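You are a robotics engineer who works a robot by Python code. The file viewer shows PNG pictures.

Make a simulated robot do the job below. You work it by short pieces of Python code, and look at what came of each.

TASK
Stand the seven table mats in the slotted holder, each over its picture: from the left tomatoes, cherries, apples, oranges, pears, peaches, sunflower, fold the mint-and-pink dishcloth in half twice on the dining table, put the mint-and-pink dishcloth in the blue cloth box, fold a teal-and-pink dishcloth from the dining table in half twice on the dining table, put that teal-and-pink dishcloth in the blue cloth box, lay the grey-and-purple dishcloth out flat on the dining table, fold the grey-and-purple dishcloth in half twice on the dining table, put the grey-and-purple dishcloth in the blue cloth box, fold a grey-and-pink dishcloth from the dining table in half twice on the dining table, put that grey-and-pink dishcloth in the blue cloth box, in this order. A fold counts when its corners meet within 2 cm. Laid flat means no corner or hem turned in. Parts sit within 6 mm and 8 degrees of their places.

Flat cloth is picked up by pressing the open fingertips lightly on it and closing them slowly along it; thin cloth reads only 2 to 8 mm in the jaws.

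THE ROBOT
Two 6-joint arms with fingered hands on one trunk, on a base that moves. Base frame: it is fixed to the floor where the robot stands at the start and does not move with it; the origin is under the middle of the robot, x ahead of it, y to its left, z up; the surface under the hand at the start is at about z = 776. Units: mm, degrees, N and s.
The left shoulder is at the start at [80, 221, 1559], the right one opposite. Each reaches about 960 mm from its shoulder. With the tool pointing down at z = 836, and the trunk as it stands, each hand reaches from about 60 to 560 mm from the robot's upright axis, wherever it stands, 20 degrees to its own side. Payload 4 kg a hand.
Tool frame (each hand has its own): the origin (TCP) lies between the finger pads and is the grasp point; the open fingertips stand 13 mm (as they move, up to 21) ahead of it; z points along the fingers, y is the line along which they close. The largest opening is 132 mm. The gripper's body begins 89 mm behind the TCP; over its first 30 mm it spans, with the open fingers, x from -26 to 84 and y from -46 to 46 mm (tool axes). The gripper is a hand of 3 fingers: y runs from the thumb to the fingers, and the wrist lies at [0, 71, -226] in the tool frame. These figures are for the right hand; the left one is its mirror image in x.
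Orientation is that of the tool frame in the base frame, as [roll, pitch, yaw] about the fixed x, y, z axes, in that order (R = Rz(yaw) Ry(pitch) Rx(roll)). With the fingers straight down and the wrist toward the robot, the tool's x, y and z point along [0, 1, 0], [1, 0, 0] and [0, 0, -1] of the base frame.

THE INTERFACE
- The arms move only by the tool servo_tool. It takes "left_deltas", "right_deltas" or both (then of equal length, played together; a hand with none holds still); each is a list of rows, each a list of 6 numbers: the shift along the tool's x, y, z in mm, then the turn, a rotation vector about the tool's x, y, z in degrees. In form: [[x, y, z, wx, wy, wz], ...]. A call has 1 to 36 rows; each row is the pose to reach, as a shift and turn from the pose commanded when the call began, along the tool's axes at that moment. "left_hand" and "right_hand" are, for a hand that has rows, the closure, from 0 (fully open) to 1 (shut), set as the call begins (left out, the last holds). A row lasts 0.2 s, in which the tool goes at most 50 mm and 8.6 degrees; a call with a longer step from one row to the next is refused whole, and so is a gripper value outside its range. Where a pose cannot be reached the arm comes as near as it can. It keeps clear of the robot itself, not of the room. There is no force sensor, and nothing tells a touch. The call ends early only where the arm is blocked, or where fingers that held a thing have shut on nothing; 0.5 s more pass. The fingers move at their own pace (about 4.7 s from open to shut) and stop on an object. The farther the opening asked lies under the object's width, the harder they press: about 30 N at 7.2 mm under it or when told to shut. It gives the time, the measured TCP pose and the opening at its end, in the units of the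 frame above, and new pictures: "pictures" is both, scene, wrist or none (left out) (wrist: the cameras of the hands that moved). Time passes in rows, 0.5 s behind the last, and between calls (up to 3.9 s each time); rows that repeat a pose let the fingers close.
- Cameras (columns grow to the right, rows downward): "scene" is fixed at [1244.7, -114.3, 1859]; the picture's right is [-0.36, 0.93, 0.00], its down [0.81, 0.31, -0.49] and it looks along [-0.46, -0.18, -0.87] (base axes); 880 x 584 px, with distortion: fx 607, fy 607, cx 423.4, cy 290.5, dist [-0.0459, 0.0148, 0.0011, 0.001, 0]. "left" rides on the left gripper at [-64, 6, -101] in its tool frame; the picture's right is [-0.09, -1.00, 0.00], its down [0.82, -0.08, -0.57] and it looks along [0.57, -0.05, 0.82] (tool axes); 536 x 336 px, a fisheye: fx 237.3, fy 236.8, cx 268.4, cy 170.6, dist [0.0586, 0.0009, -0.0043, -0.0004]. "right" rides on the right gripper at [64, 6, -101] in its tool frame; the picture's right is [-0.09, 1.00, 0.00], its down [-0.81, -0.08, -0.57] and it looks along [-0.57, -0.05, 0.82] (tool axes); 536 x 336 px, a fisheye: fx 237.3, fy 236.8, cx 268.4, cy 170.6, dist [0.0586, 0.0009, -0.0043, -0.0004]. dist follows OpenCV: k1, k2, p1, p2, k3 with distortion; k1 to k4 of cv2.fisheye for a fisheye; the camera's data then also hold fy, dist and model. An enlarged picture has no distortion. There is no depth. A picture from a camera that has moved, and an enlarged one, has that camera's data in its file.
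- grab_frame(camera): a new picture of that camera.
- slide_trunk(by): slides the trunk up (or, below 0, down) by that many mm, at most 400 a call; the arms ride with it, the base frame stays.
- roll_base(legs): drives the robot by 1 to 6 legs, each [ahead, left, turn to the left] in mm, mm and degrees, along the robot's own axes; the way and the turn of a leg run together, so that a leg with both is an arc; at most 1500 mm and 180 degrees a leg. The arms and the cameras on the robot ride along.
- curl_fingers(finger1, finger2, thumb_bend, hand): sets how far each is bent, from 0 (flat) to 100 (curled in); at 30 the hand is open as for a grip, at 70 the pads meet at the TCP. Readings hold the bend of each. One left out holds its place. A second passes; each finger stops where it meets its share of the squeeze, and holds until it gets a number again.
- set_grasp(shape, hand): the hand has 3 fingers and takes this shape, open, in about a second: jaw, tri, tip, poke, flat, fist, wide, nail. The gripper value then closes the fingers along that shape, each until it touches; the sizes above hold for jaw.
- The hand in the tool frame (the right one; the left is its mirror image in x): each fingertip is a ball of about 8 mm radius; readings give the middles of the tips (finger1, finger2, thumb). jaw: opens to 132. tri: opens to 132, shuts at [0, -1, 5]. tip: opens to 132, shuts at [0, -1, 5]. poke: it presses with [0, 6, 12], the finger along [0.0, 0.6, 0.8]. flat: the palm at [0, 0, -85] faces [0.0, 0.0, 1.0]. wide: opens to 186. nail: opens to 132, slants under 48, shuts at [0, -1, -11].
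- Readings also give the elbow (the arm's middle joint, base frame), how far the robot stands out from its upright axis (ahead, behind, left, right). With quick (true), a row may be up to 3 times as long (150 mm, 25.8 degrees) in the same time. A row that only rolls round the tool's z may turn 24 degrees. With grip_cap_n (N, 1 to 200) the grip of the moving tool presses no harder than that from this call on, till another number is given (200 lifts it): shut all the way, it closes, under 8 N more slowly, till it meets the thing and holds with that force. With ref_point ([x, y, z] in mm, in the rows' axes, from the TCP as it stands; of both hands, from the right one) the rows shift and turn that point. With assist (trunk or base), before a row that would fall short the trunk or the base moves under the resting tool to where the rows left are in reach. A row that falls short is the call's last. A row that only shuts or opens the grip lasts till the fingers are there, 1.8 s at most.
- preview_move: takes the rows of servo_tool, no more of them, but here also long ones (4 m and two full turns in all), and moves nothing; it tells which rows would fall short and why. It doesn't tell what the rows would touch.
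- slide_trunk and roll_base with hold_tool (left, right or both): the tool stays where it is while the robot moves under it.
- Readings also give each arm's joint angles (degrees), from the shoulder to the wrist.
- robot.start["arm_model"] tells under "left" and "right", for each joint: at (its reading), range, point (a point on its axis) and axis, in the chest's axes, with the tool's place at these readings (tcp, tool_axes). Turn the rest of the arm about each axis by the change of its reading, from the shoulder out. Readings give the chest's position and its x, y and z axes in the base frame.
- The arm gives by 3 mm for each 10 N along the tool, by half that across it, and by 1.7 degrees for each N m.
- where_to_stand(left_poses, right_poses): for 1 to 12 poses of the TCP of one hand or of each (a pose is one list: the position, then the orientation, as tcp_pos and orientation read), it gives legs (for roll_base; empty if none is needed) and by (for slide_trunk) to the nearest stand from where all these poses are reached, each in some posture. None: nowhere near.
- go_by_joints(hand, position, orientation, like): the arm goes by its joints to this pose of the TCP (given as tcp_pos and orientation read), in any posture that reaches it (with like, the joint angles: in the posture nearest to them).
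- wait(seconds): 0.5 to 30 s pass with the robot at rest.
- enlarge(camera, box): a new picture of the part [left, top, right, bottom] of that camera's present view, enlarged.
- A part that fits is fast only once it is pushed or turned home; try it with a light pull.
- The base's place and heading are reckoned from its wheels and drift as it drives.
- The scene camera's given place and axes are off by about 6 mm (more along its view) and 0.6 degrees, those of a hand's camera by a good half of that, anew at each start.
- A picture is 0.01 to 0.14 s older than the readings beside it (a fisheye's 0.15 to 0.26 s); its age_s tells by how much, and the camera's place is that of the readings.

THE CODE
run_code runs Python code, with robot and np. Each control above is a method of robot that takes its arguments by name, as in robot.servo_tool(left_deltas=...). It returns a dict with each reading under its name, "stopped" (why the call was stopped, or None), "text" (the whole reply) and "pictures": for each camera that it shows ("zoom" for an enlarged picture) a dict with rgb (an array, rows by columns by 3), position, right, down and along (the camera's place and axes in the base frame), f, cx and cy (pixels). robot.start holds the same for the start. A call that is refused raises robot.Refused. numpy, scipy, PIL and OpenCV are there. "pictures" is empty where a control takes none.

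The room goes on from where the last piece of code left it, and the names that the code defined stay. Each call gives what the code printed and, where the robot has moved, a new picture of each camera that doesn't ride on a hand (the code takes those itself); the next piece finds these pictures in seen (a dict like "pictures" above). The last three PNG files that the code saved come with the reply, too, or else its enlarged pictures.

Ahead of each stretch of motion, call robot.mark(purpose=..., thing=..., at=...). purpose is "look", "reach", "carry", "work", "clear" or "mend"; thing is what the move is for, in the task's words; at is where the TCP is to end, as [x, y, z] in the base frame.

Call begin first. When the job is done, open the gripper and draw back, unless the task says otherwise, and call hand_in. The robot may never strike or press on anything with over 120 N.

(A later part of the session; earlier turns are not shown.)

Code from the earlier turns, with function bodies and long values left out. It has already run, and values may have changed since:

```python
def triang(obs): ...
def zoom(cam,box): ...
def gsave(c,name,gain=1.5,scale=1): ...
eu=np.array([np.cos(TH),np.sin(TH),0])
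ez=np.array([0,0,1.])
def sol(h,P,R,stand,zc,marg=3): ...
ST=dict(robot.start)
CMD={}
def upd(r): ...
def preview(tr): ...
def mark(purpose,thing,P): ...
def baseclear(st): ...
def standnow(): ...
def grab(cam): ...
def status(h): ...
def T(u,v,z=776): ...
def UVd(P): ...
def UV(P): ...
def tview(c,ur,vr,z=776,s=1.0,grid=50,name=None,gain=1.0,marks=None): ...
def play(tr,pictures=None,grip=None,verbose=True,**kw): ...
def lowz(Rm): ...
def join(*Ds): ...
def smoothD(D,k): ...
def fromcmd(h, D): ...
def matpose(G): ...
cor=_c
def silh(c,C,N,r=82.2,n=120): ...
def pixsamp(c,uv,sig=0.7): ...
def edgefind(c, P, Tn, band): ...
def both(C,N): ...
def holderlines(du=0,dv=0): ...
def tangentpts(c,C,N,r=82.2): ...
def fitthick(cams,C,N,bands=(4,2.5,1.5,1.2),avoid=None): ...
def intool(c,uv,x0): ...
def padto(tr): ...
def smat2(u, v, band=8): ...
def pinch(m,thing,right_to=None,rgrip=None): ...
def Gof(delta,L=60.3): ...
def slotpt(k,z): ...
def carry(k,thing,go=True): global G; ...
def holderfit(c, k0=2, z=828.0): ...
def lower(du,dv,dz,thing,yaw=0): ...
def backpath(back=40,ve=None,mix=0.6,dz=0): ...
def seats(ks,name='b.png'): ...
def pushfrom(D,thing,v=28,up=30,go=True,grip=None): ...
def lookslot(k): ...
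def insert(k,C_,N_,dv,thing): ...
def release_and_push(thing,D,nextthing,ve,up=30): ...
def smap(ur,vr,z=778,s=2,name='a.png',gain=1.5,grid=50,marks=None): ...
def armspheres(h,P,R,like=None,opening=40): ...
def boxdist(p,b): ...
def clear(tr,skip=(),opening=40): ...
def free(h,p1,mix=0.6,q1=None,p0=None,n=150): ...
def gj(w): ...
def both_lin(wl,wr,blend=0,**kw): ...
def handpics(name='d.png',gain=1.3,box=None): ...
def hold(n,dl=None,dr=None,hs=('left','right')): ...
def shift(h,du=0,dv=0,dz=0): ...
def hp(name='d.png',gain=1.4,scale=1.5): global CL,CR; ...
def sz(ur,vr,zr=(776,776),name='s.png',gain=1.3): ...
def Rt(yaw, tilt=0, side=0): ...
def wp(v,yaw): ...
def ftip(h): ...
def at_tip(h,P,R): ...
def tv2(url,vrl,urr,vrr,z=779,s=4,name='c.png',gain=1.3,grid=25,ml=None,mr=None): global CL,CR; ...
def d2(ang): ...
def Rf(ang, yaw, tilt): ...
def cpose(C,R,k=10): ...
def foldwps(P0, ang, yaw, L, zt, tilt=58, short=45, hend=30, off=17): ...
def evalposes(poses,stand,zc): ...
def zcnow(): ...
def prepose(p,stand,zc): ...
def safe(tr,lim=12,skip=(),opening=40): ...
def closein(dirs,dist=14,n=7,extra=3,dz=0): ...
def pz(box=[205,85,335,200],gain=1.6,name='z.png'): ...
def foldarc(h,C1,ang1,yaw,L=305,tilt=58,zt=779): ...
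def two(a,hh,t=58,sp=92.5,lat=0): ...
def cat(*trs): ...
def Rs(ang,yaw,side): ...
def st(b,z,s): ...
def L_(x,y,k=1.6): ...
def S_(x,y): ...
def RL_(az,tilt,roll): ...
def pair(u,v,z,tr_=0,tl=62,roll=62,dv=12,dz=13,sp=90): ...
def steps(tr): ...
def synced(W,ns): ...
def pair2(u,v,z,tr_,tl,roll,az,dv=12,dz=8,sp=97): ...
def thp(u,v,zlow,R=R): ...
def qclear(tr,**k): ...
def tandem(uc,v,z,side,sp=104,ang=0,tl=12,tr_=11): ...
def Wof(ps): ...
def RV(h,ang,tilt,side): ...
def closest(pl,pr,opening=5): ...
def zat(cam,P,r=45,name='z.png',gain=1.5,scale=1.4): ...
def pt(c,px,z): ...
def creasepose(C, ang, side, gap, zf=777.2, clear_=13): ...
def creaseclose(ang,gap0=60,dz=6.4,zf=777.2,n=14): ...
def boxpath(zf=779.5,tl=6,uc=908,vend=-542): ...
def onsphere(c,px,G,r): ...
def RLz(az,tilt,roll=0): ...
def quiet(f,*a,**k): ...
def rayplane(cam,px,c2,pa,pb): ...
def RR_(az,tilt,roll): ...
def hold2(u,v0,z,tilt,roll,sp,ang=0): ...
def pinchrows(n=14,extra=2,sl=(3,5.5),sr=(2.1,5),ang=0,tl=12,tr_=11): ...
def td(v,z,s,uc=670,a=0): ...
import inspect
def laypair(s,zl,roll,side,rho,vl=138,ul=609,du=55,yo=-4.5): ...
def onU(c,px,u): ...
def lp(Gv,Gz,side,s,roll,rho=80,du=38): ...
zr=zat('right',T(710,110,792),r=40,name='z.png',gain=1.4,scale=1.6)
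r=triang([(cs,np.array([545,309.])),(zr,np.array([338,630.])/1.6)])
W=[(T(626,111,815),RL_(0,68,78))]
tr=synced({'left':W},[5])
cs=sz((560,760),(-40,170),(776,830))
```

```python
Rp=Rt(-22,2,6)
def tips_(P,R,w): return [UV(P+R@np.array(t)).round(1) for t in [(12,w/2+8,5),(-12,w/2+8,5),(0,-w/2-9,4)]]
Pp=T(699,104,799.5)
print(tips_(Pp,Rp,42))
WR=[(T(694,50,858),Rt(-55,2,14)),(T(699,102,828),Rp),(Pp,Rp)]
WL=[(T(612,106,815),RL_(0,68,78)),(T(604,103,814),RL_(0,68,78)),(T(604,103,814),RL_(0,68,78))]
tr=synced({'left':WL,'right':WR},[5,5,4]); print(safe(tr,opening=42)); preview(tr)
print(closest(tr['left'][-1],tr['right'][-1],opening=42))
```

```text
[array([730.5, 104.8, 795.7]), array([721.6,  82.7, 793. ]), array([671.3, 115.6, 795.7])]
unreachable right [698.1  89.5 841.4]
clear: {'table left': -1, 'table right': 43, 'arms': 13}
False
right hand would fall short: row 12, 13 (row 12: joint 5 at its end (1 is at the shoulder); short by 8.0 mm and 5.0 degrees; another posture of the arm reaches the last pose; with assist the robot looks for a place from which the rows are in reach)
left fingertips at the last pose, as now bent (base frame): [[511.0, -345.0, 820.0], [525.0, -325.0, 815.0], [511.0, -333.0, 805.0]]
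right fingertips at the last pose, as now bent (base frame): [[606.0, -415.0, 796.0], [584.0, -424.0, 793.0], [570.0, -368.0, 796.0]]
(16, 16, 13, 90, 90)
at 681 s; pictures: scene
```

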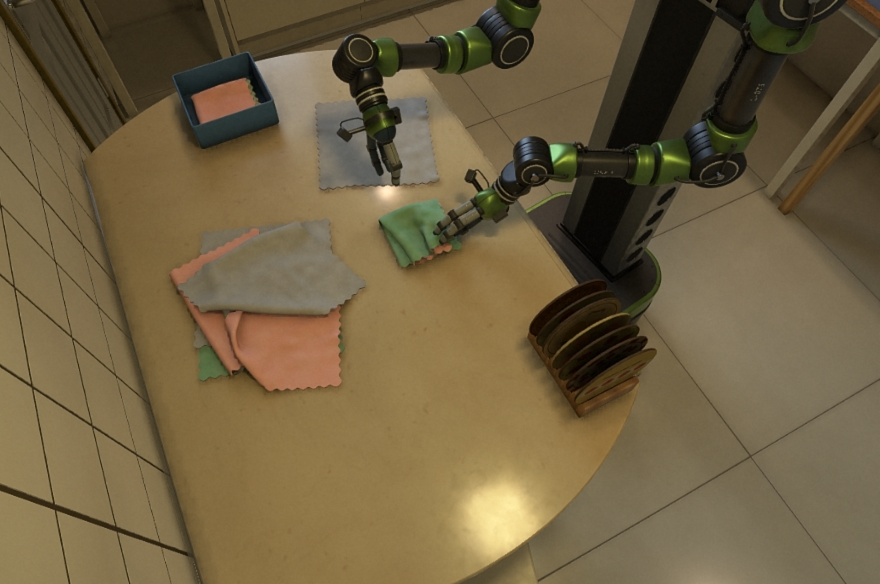

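```python
Rp=Rt(-27,0,1)
Pp=T(700,103,799.0)
print(tips_(Pp,Rp,44))
WR=[(T(696,50,846),Rt(-60,2,12)),(T(700,100,822),Rt(-31,1,3)),(Pp,Rp)]
tr=synced({'left':WL,'right':WR},[5,5,4]); print(safe(tr,opening=42)); preview(tr)
print(closest(tr['left'][-1],tr['right'][-1],opening=42))
```

```text
[array([732.2, 100.2, 793.9]), array([721.3,  78.8, 793.6]), array([672.4, 117.1, 795.2])]
clear: {'table left': -1, 'table right': 43, 'arms': 18}
False
every row is in reach
left fingertips at the last pose, as now bent (base frame): [[511.0, -345.0, 820.0], [525.0, -325.0, 815.0], [511.0, -333.0, 805.0]]
right fingertips at the last pose, as now bent (base frame): [[603.0, -418.0, 795.0], [581.0, -426.0, 793.0], [572.0, -368.0, 796.0]]
(21, 16, 13, 90, 90)
at 685 s; pictures: scene
```

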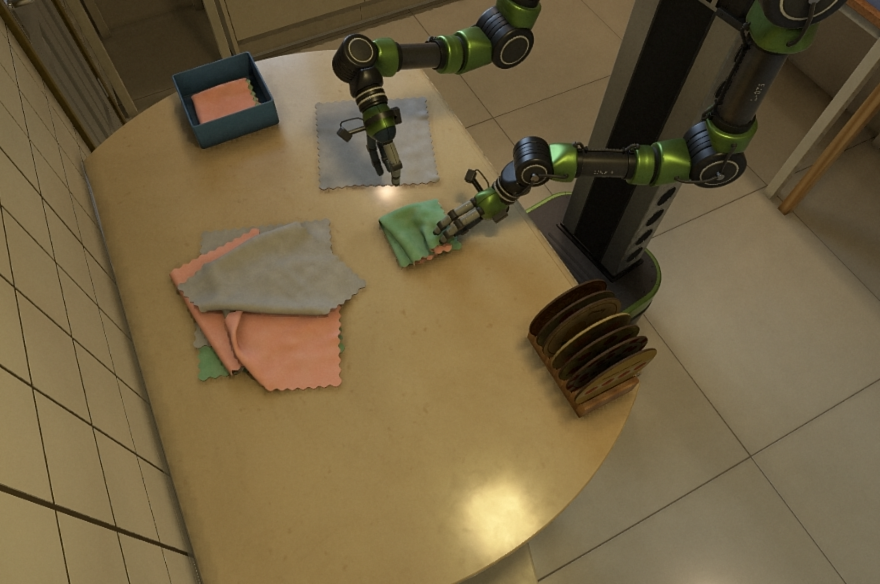

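```python
mark('mend','teal-and-pink dishcloth',Pp)
play(tr,grip={'right':1-44/132}); status('right')
```

```text
left at [603.7 103.4 814. ] err [-0.3  0.4  0. ] ang [ 0.  0. -0.] w 0.0 t 688.8
right at [699.4 103.3 799.4] err [-0.6  0.3  0.4] ang [-0.2  0.3  0.1] w 42.5 t 688.8
right tips [[12.3, 29.3, 5.1], [-11.9, 29.0, 6.0], [-0.6, -30.8, 4.3]] low z [786.4 785.  786.2] bend [57.0, 57.0, 57.0]
at 689 s; pictures: scene
```

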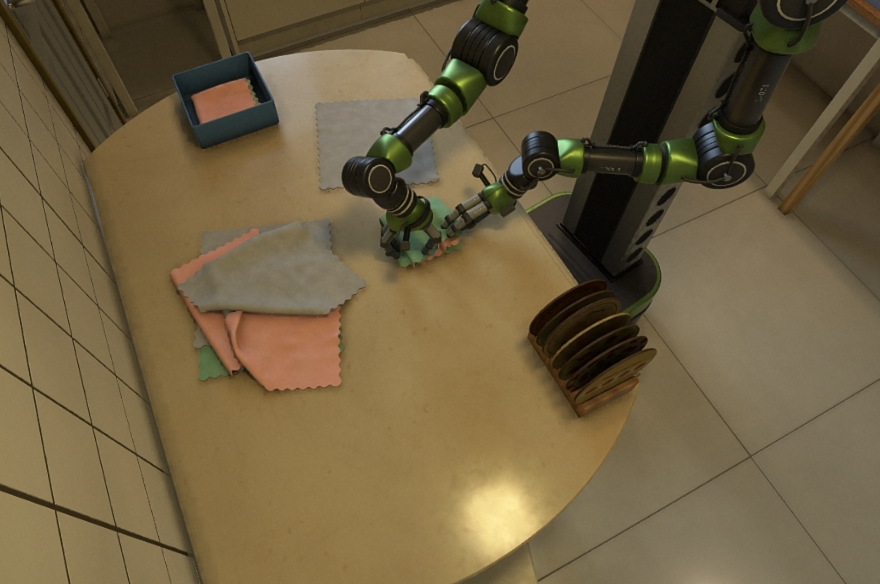

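```python
hp()
cs=sz((650,750),(60,160),(776,810))
zr=zat('right',T(700,103,790),r=70,name='z.png',gain=1.5,scale=1.6)
```

```text
at 689 s; pictures: d.png, s.png, z.png
```

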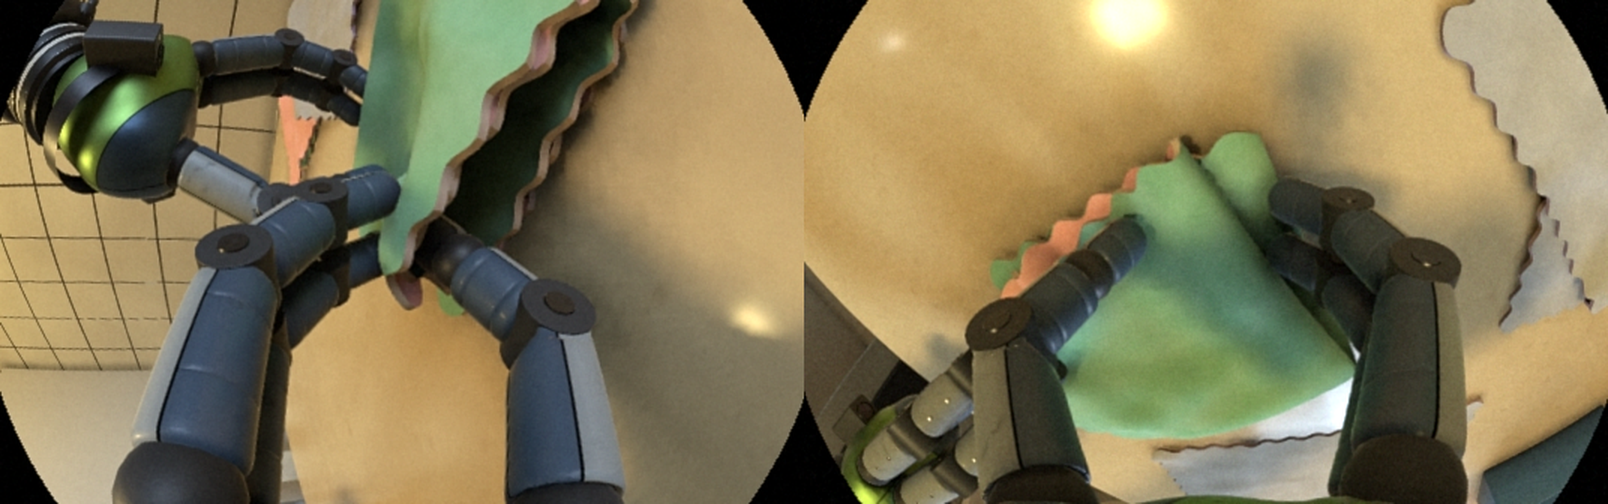

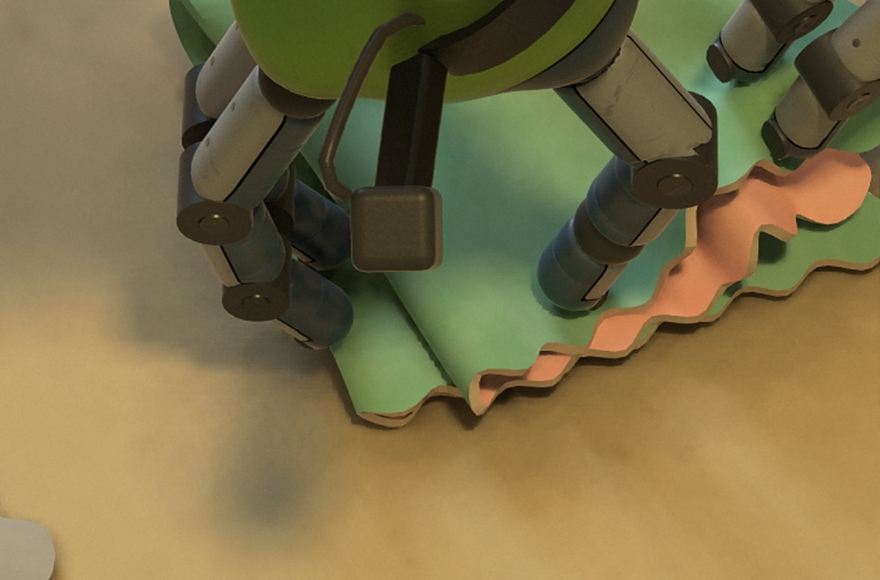

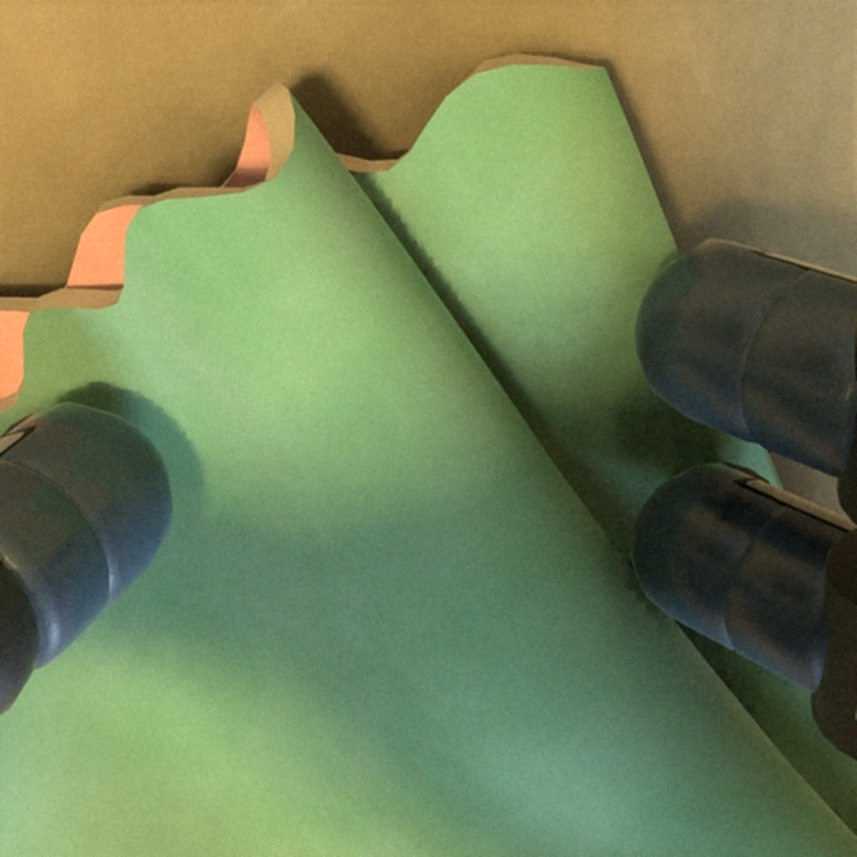

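```python
tr=closein({'right':-Rp[:,1]},dist=17,n=7,extra=4)
print(closest(CMD['left'],tr['right'][-1],opening=10))
mark('mend','teal-and-pink dishcloth',tr['right'][-1][0])
play(tr,grip={'right':1},grip_cap_n=8); status('right')
```

```text
(17, 16, 13, 81, 81)
right at [685.1 111.3 799.7] err [0.3 0.6 0.6] ang [-0.2  0.3  0.1] w 0.0 t 691.0
right tips [[11.8, 5.4, 6.3], [-11.4, 4.5, 5.8], [-0.6, -9.2, 5.7]] low z [785.6 785.6 785. ] bend [71.0, 71.0, 70.0]
at 691 s; pictures: scene
```

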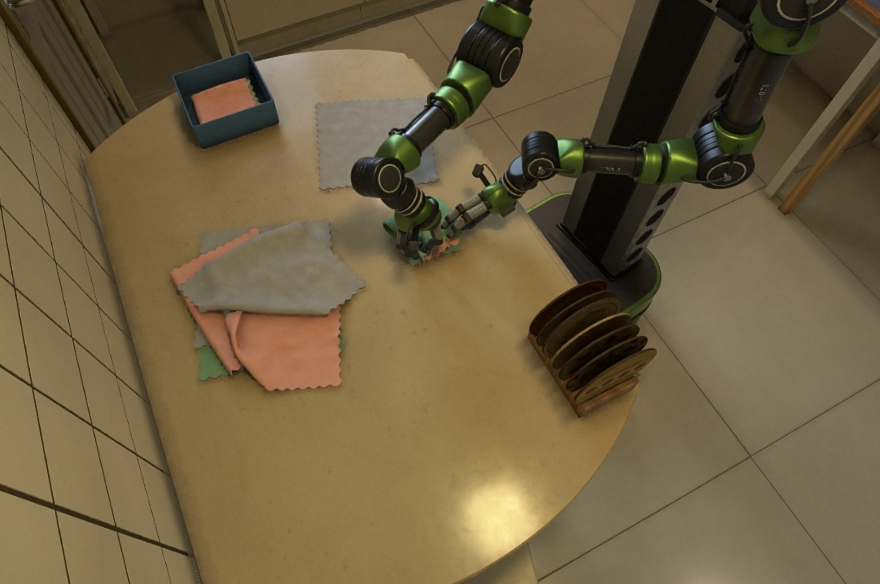

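```python
hp()
cs=sz((650,750),(60,160),(776,810))
zr=zat('right',T(690,110,790),r=70,name='z.png',gain=1.5,scale=1.6)
```

```text
at 691 s; pictures: d.png, s.png, z.png
```

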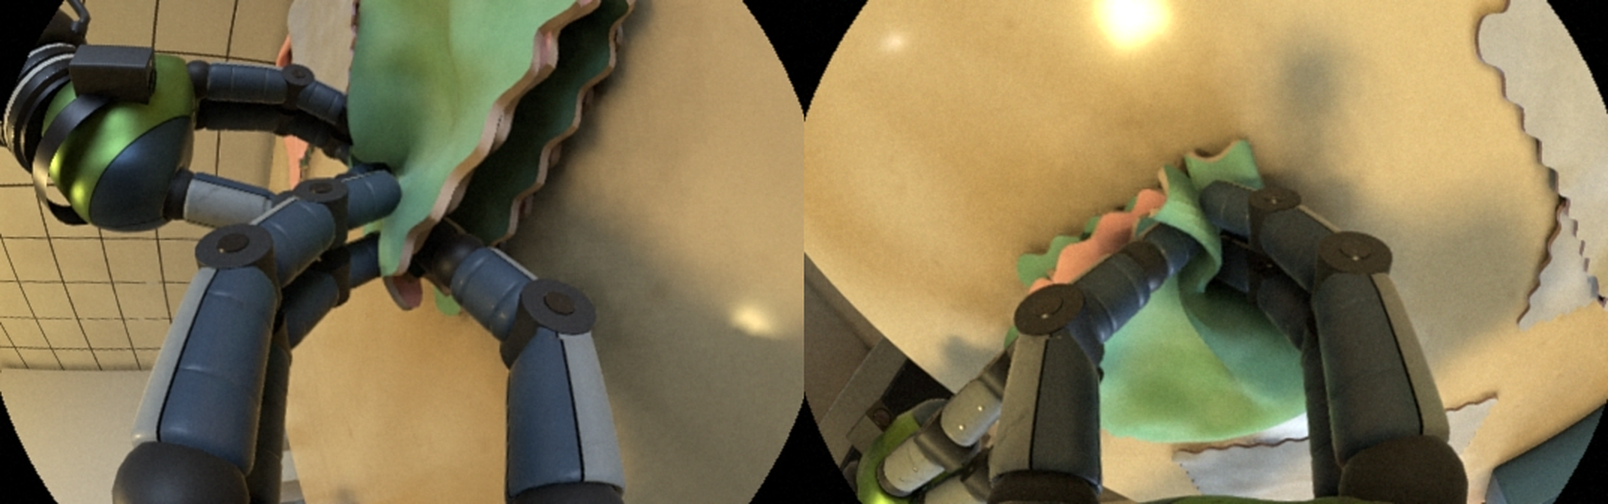

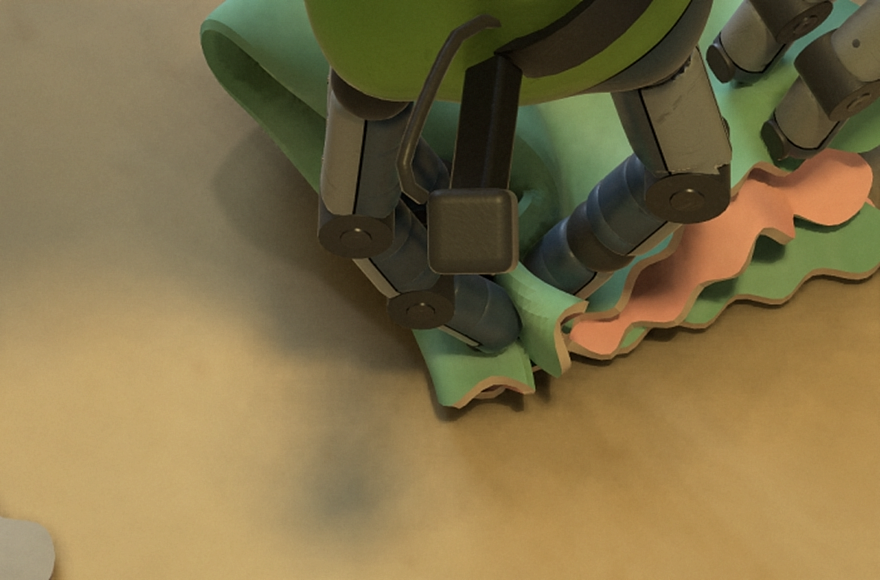

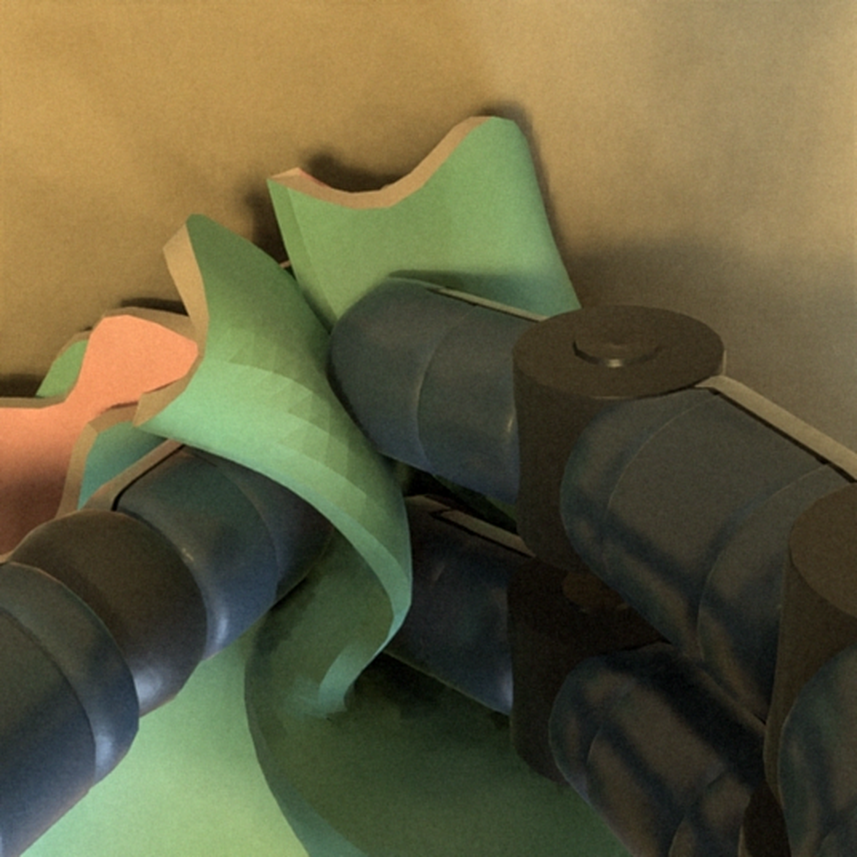

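```python
P0=CMD['right'][0]
WR=[(P0+18*ez+4*eu,Rp),(T(706,104,820),Rp)]
WL=[(T(608,105,818),RL_(0,68,78)),(T(622,111,817),RL_(0,68,78))]
tr=synced({'left':WL,'right':WR},[3,4]); print(safe(tr,opening=5))
mark('mend','teal-and-pink dishcloth',WR[-1][0])
play(tr); status('right')
```

```text
clear: {'table left': 4, 'table right': 47, 'arms': 18}
False
left at [621.8 111.7 817.8] err [-0.2  0.7  0.8] ang [ 0.  0. -0.] w 0.0 t 693.2
right at [706.  104.8 820.4] err [0.  0.8 0.4] ang [-0.2  0.3  0.2] w 0.0 t 693.2
right tips [[11.8, 5.4, 6.3], [-11.4, 4.5, 5.8], [-0.6, -9.2, 5.7]] low z [806.3 806.3 805.7] bend [71.0, 71.0, 70.0]
at 693 s; pictures: scene
```

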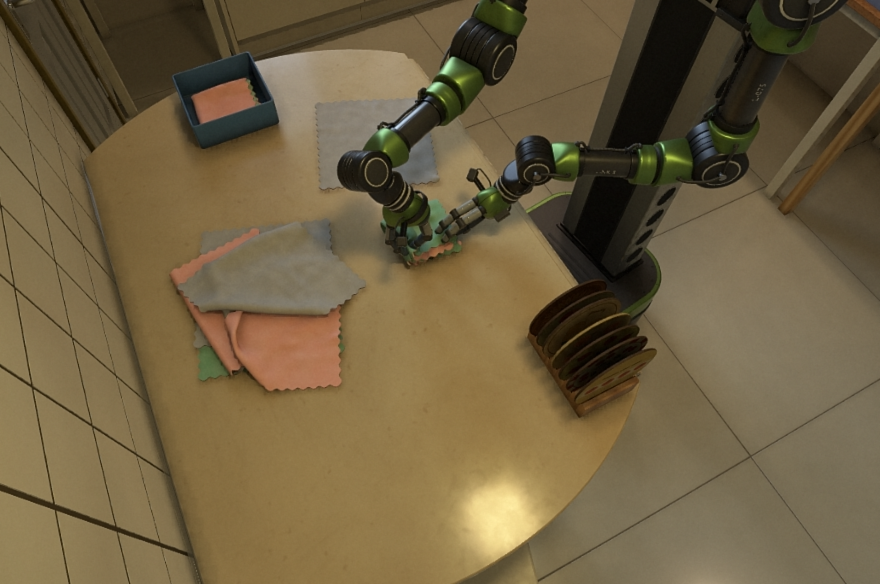

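```python
hp()
cs=sz((570,750),(60,170),(776,810))
tview(cs,(560,770),(-40,160),z=785,s=4,grid=20,name='t.png',gain=1.3);
```

```text
at 693 s; pictures: d.png, s.png, t.png
```

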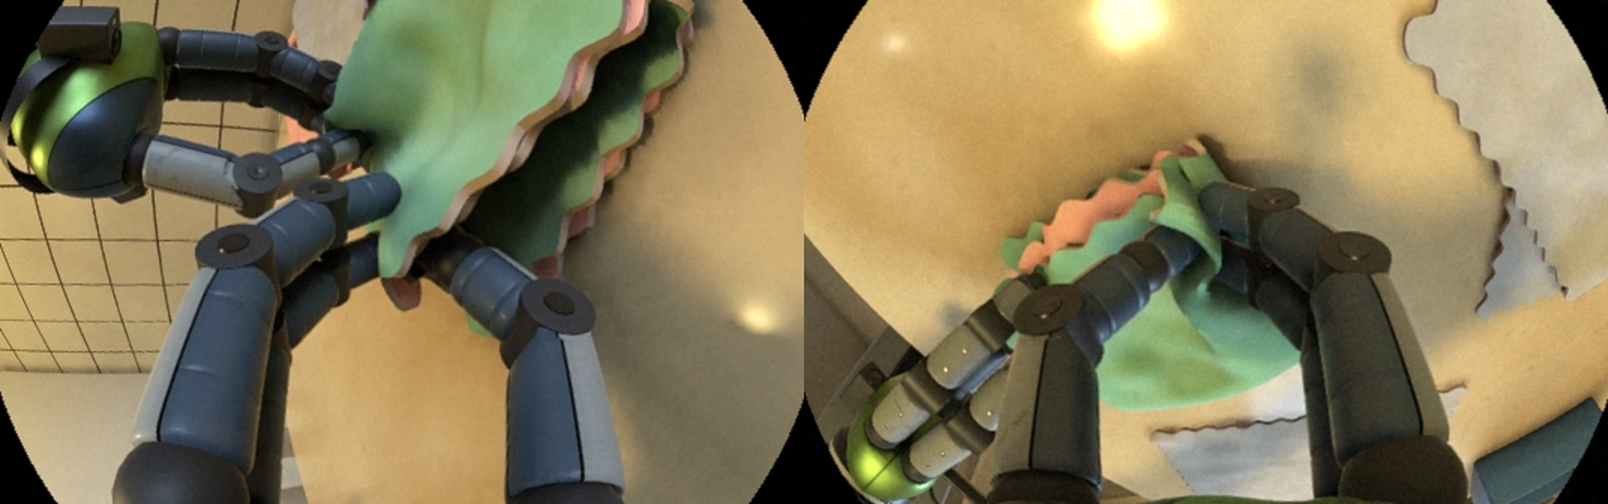

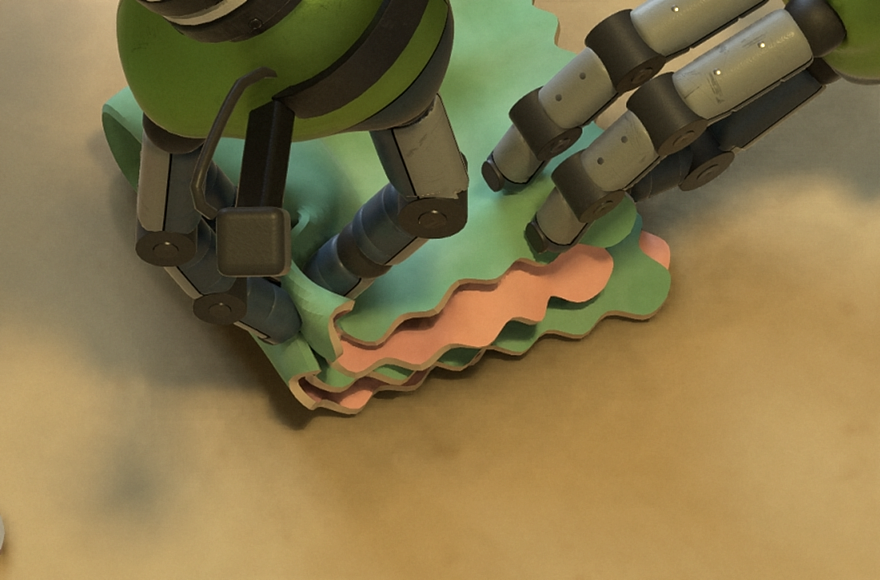

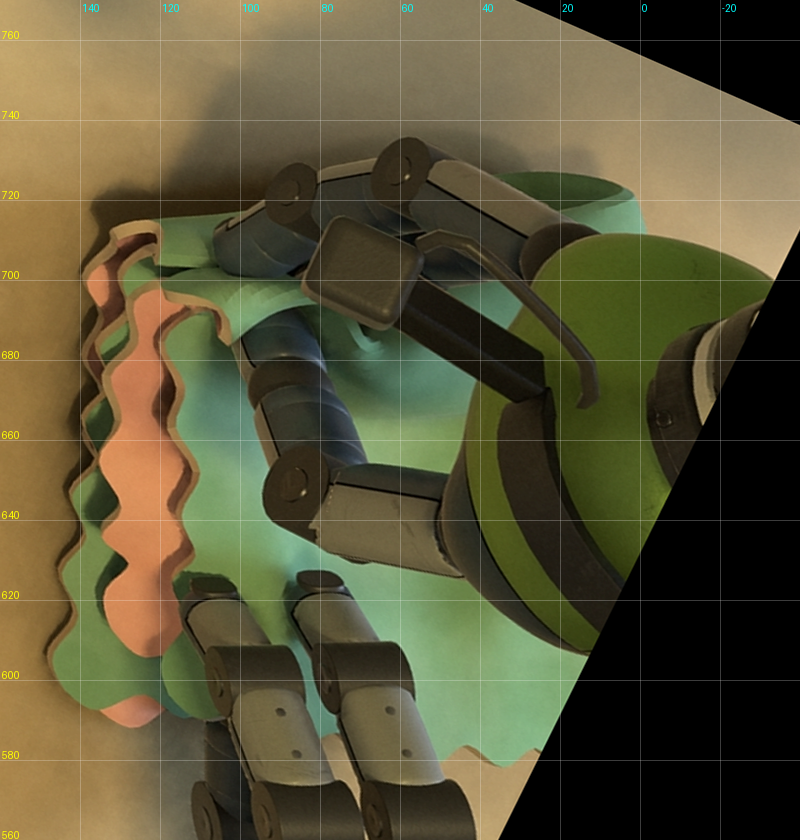

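```python
cs=sz((680,740),(105,155),(785,815),name='s.png',gain=1.7)
c=grab('right'); zr=zoom('right',[130,70,310,220]); gsave(zr,'z.png',1.6,2.0); zr=cor(zr,'right')
c=grab('left'); zl=zoom('left',[200,0,480,240]); gsave(zl,'z2.png',1.6,2.0); zl=cor(zl,'left')
```

```text
at 693 s; pictures: s.png, z.png, z2.png
```

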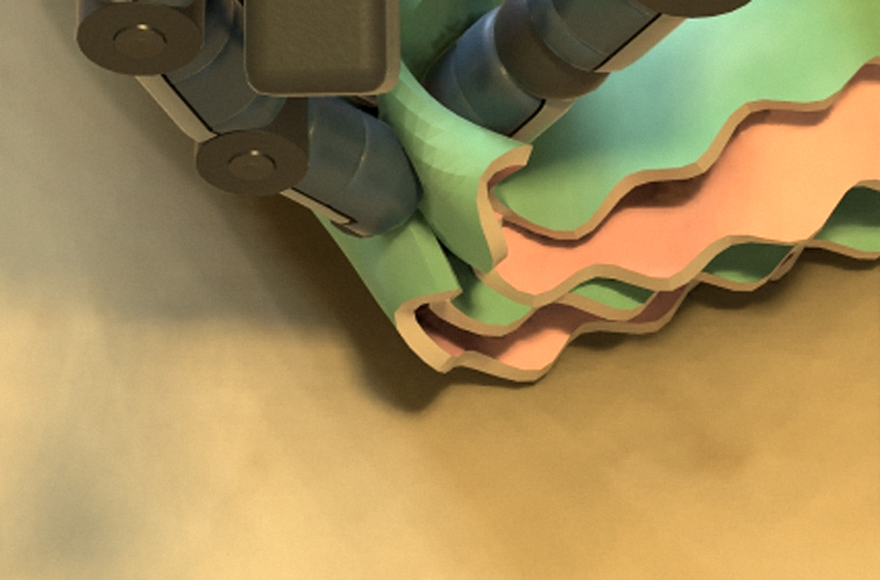

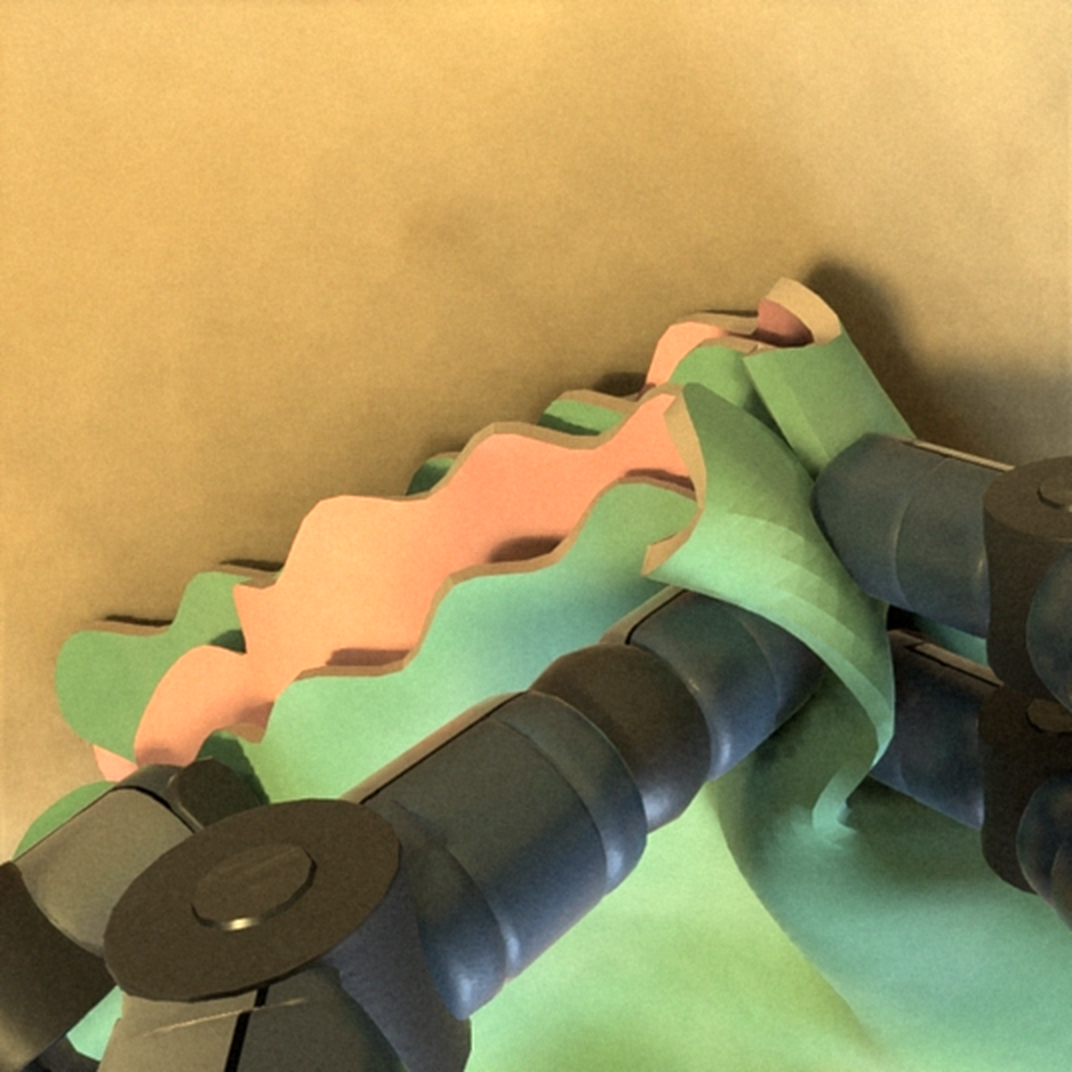

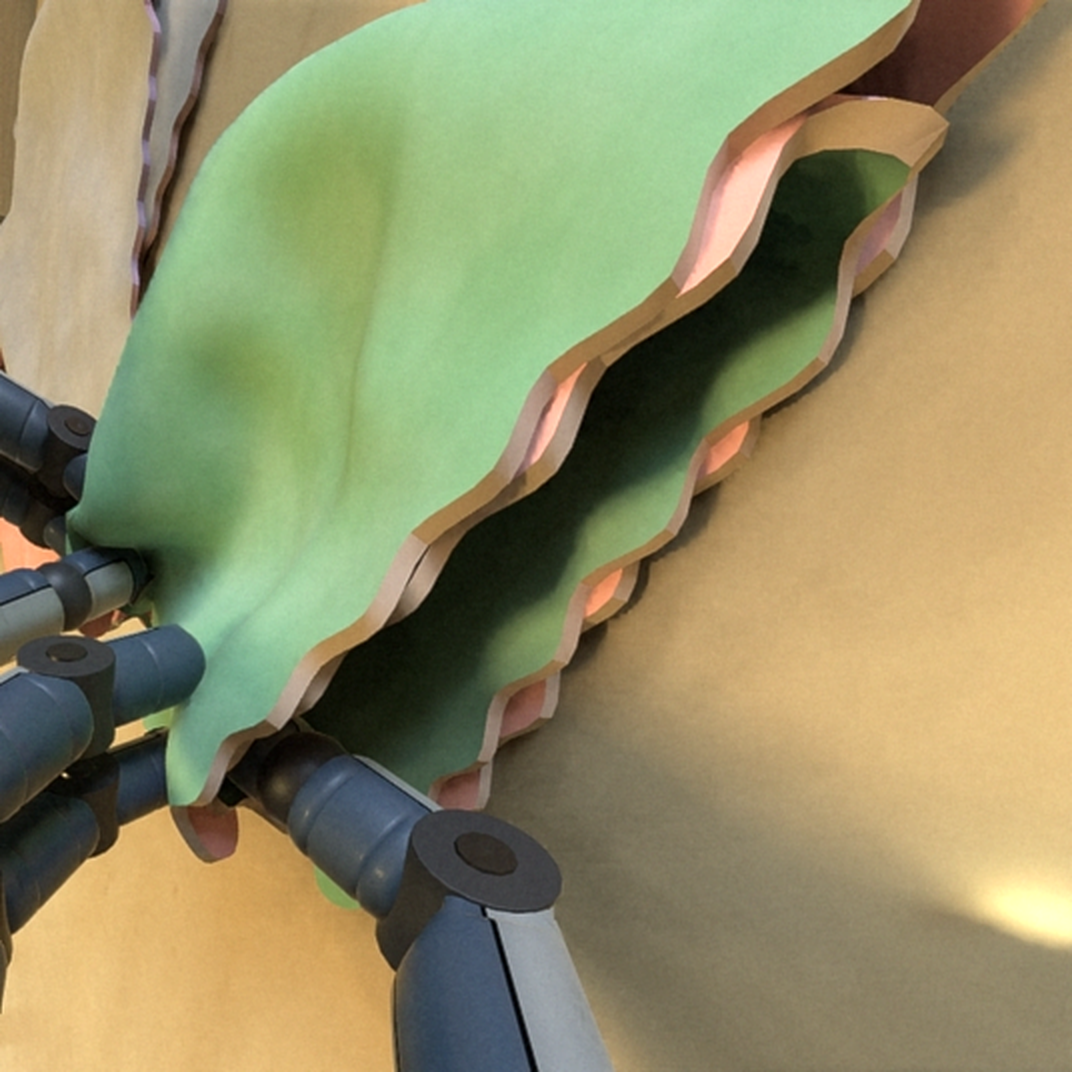

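```python
mark('mend','teal-and-pink dishcloth',CMD['right'][0])
r=upd(robot.curl_fingers(finger1=58,hand='right')); print(r['text'][:600]); status('right')
```

```text
t: 694.5
left_tcp_pos: [530.3, -336.3, 817.8]
left_orientation: [112.5, 11.1, 52.1]
left_gripper_width: 0.0
left_shape: jaw
left_bend: [70.0, 71.0, 70.0]
left_fingertips: [[-12.0, 6.8, 7.3], [11.6, 5.8, 6.1], [-0.3, -8.4, 5.5]]
left_joint angles: [-35.3, -11.4, 0.0, 103.0, -6.9, -62.7, 36.7]
left_elbow: [288.0, 122.0, 995.0]
right_tcp_pos: [587.6, -398.1, 820.3]
right_orientation: [-179.7, -1.2, 20.4]
right_gripper_width: 11.5
right_shape: fingers
right_bend: [65.0, 71.0, 70.0]
right_fingertips: [[11.9, 16.7, 3.7], [-12.2, 4.7, 6.3], [0.1, -8.3, 5.2]]
right_joint angles: [-16.1, 35.8, 0.0, 53.
right tips [[11.9, 16.7, 3.7], [-12.2, 4.7, 6.3], [0.1, -8.3, 5.2]] low z [808.8 805.7 806.1] bend [65.0, 71.0, 70.0]
at 695 s; pictures: scene
```

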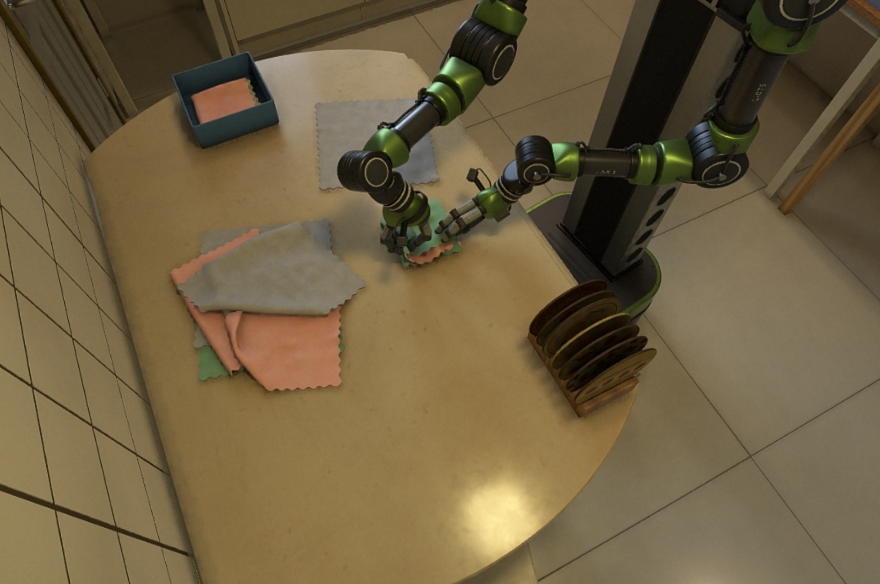

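```python
cs=sz((570,750),(60,170),(776,810))
tview(cs,(560,770),(-40,160),z=785,s=4,grid=20,name='t.png',gain=1.3);
c=grab('right'); zr=zoom('right',[130,70,330,220]); gsave(zr,'z.png',1.6,2.0); zr=cor(zr,'right')
```

```text
at 695 s; pictures: s.png, t.png, z.png
```

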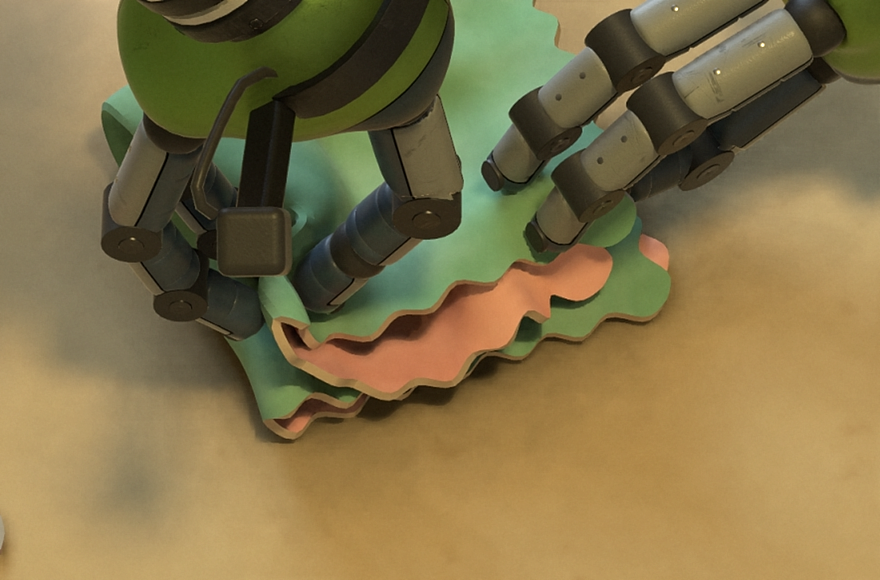

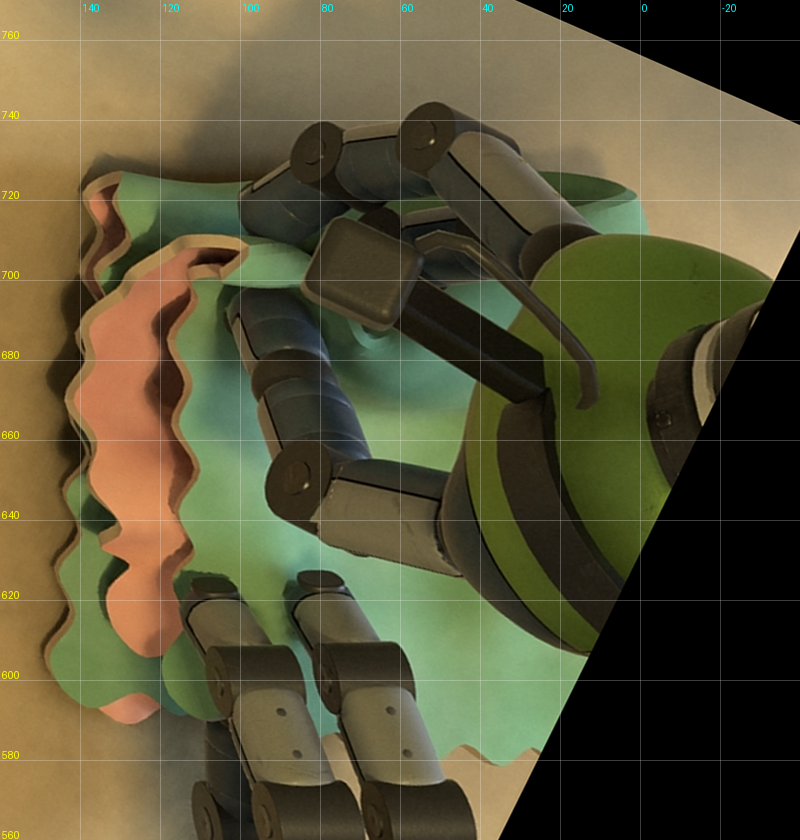

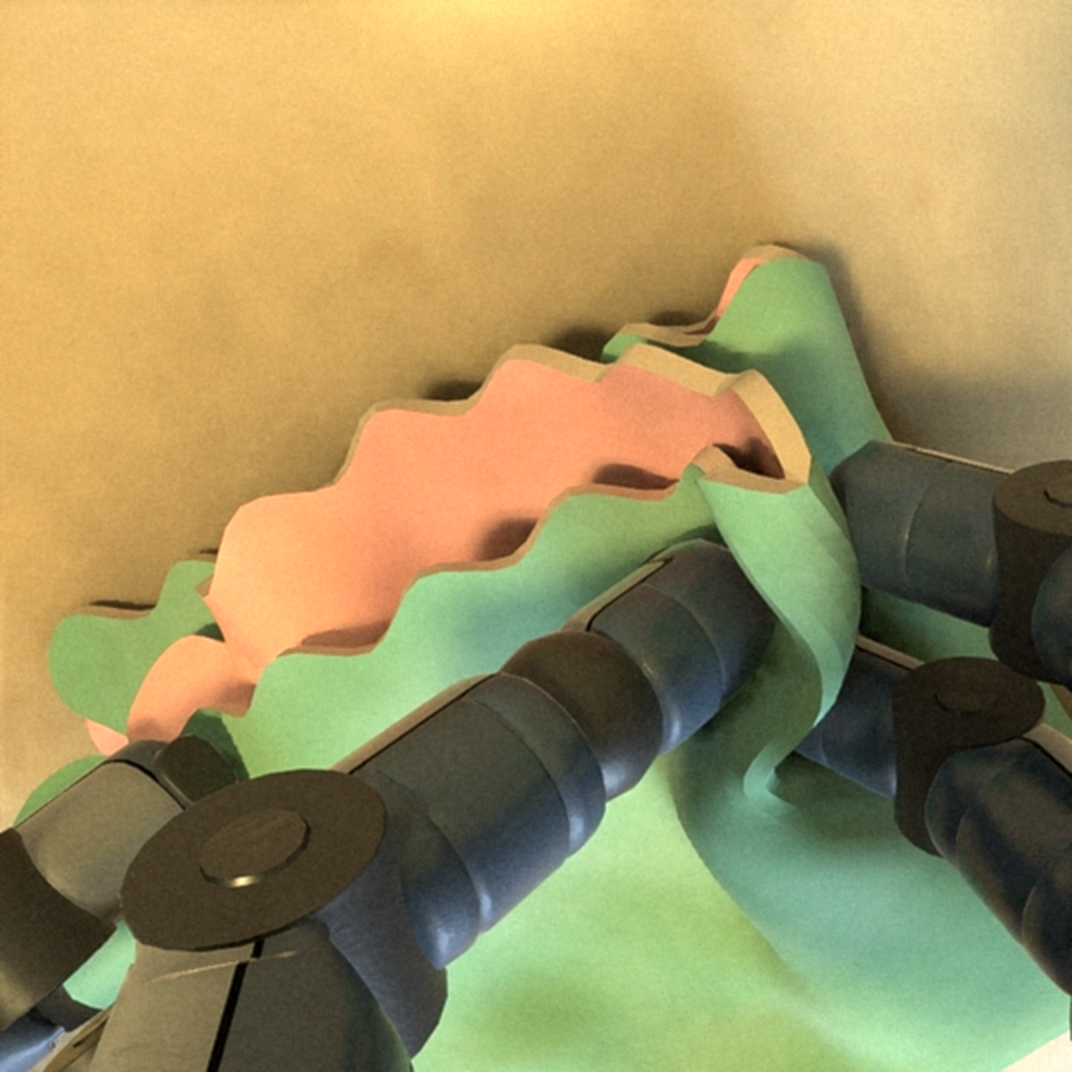

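```python
WR=[(T(707,105,807),Rp)]
WL=[(T(618,111,812),RL_(0,64,72))]
tr=synced({'left':WL,'right':WR},[3]); print(safe(tr,opening=5))
mark('mend','teal-and-pink dishcloth',WR[-1][0])
play(tr)
WR=[(T(707,105,811),Rp),(T(704,96,828),Rt(-34,1,4)),(T(676,10,862),Rs(0,-88,10))]
tr=synced({'right':WR},[4,3,7]); print(safe(tr,opening=30))
mark('clear','teal-and-pink dishcloth',WR[-1][0])
play(tr,grip={'right':1-32/132}); print(ST['right_shape'])
```

```text
clear: {'table left': 6, 'table right': 51, 'arms': 21}
False
left at [618.2 111.1 812.3] err [0.2 0.1 0.3] ang [-0.1  0.2  0. ] w 0.0 t 695.7
right at [706.3 105.5 807.8] err [-0.7  0.5  0.8] ang [-0.1  0.1  0.1] w 24.0 t 695.7
clear: {'table left': 4, 'table right': 51, 'arms': 14}
False
right at [675.3  10.4 862.4] err [-0.7  0.4  0.4] ang [ 0.1 -0.1  0.1] w 32.9 t 700.4
jaw
at 700 s; pictures: scene
```

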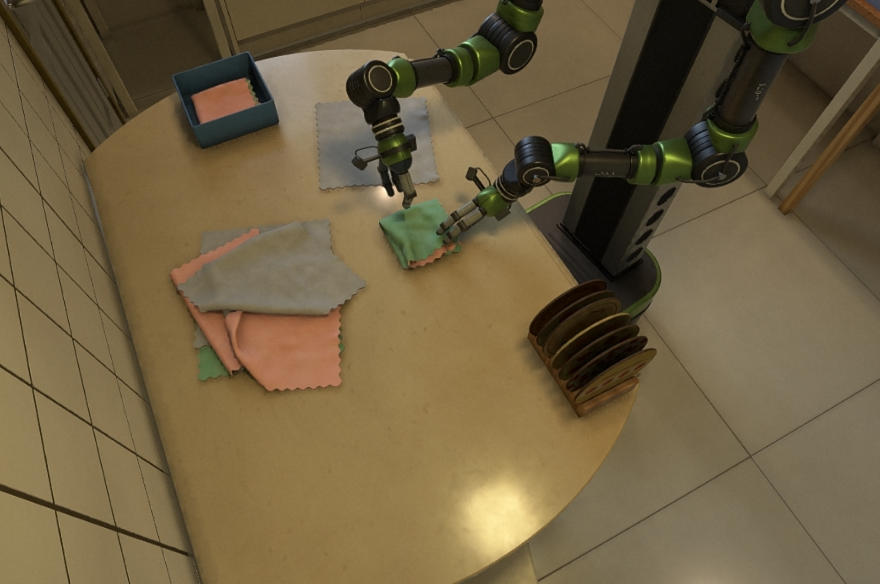

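```python
hp()
cs=sz((560,760),(-40,170),(776,830))
tview(cs,(560,770),(-40,160),z=790,s=4,grid=20,name='t.png',gain=1.3);
```

```text
at 700 s; pictures: d.png, s.png, t.png
```

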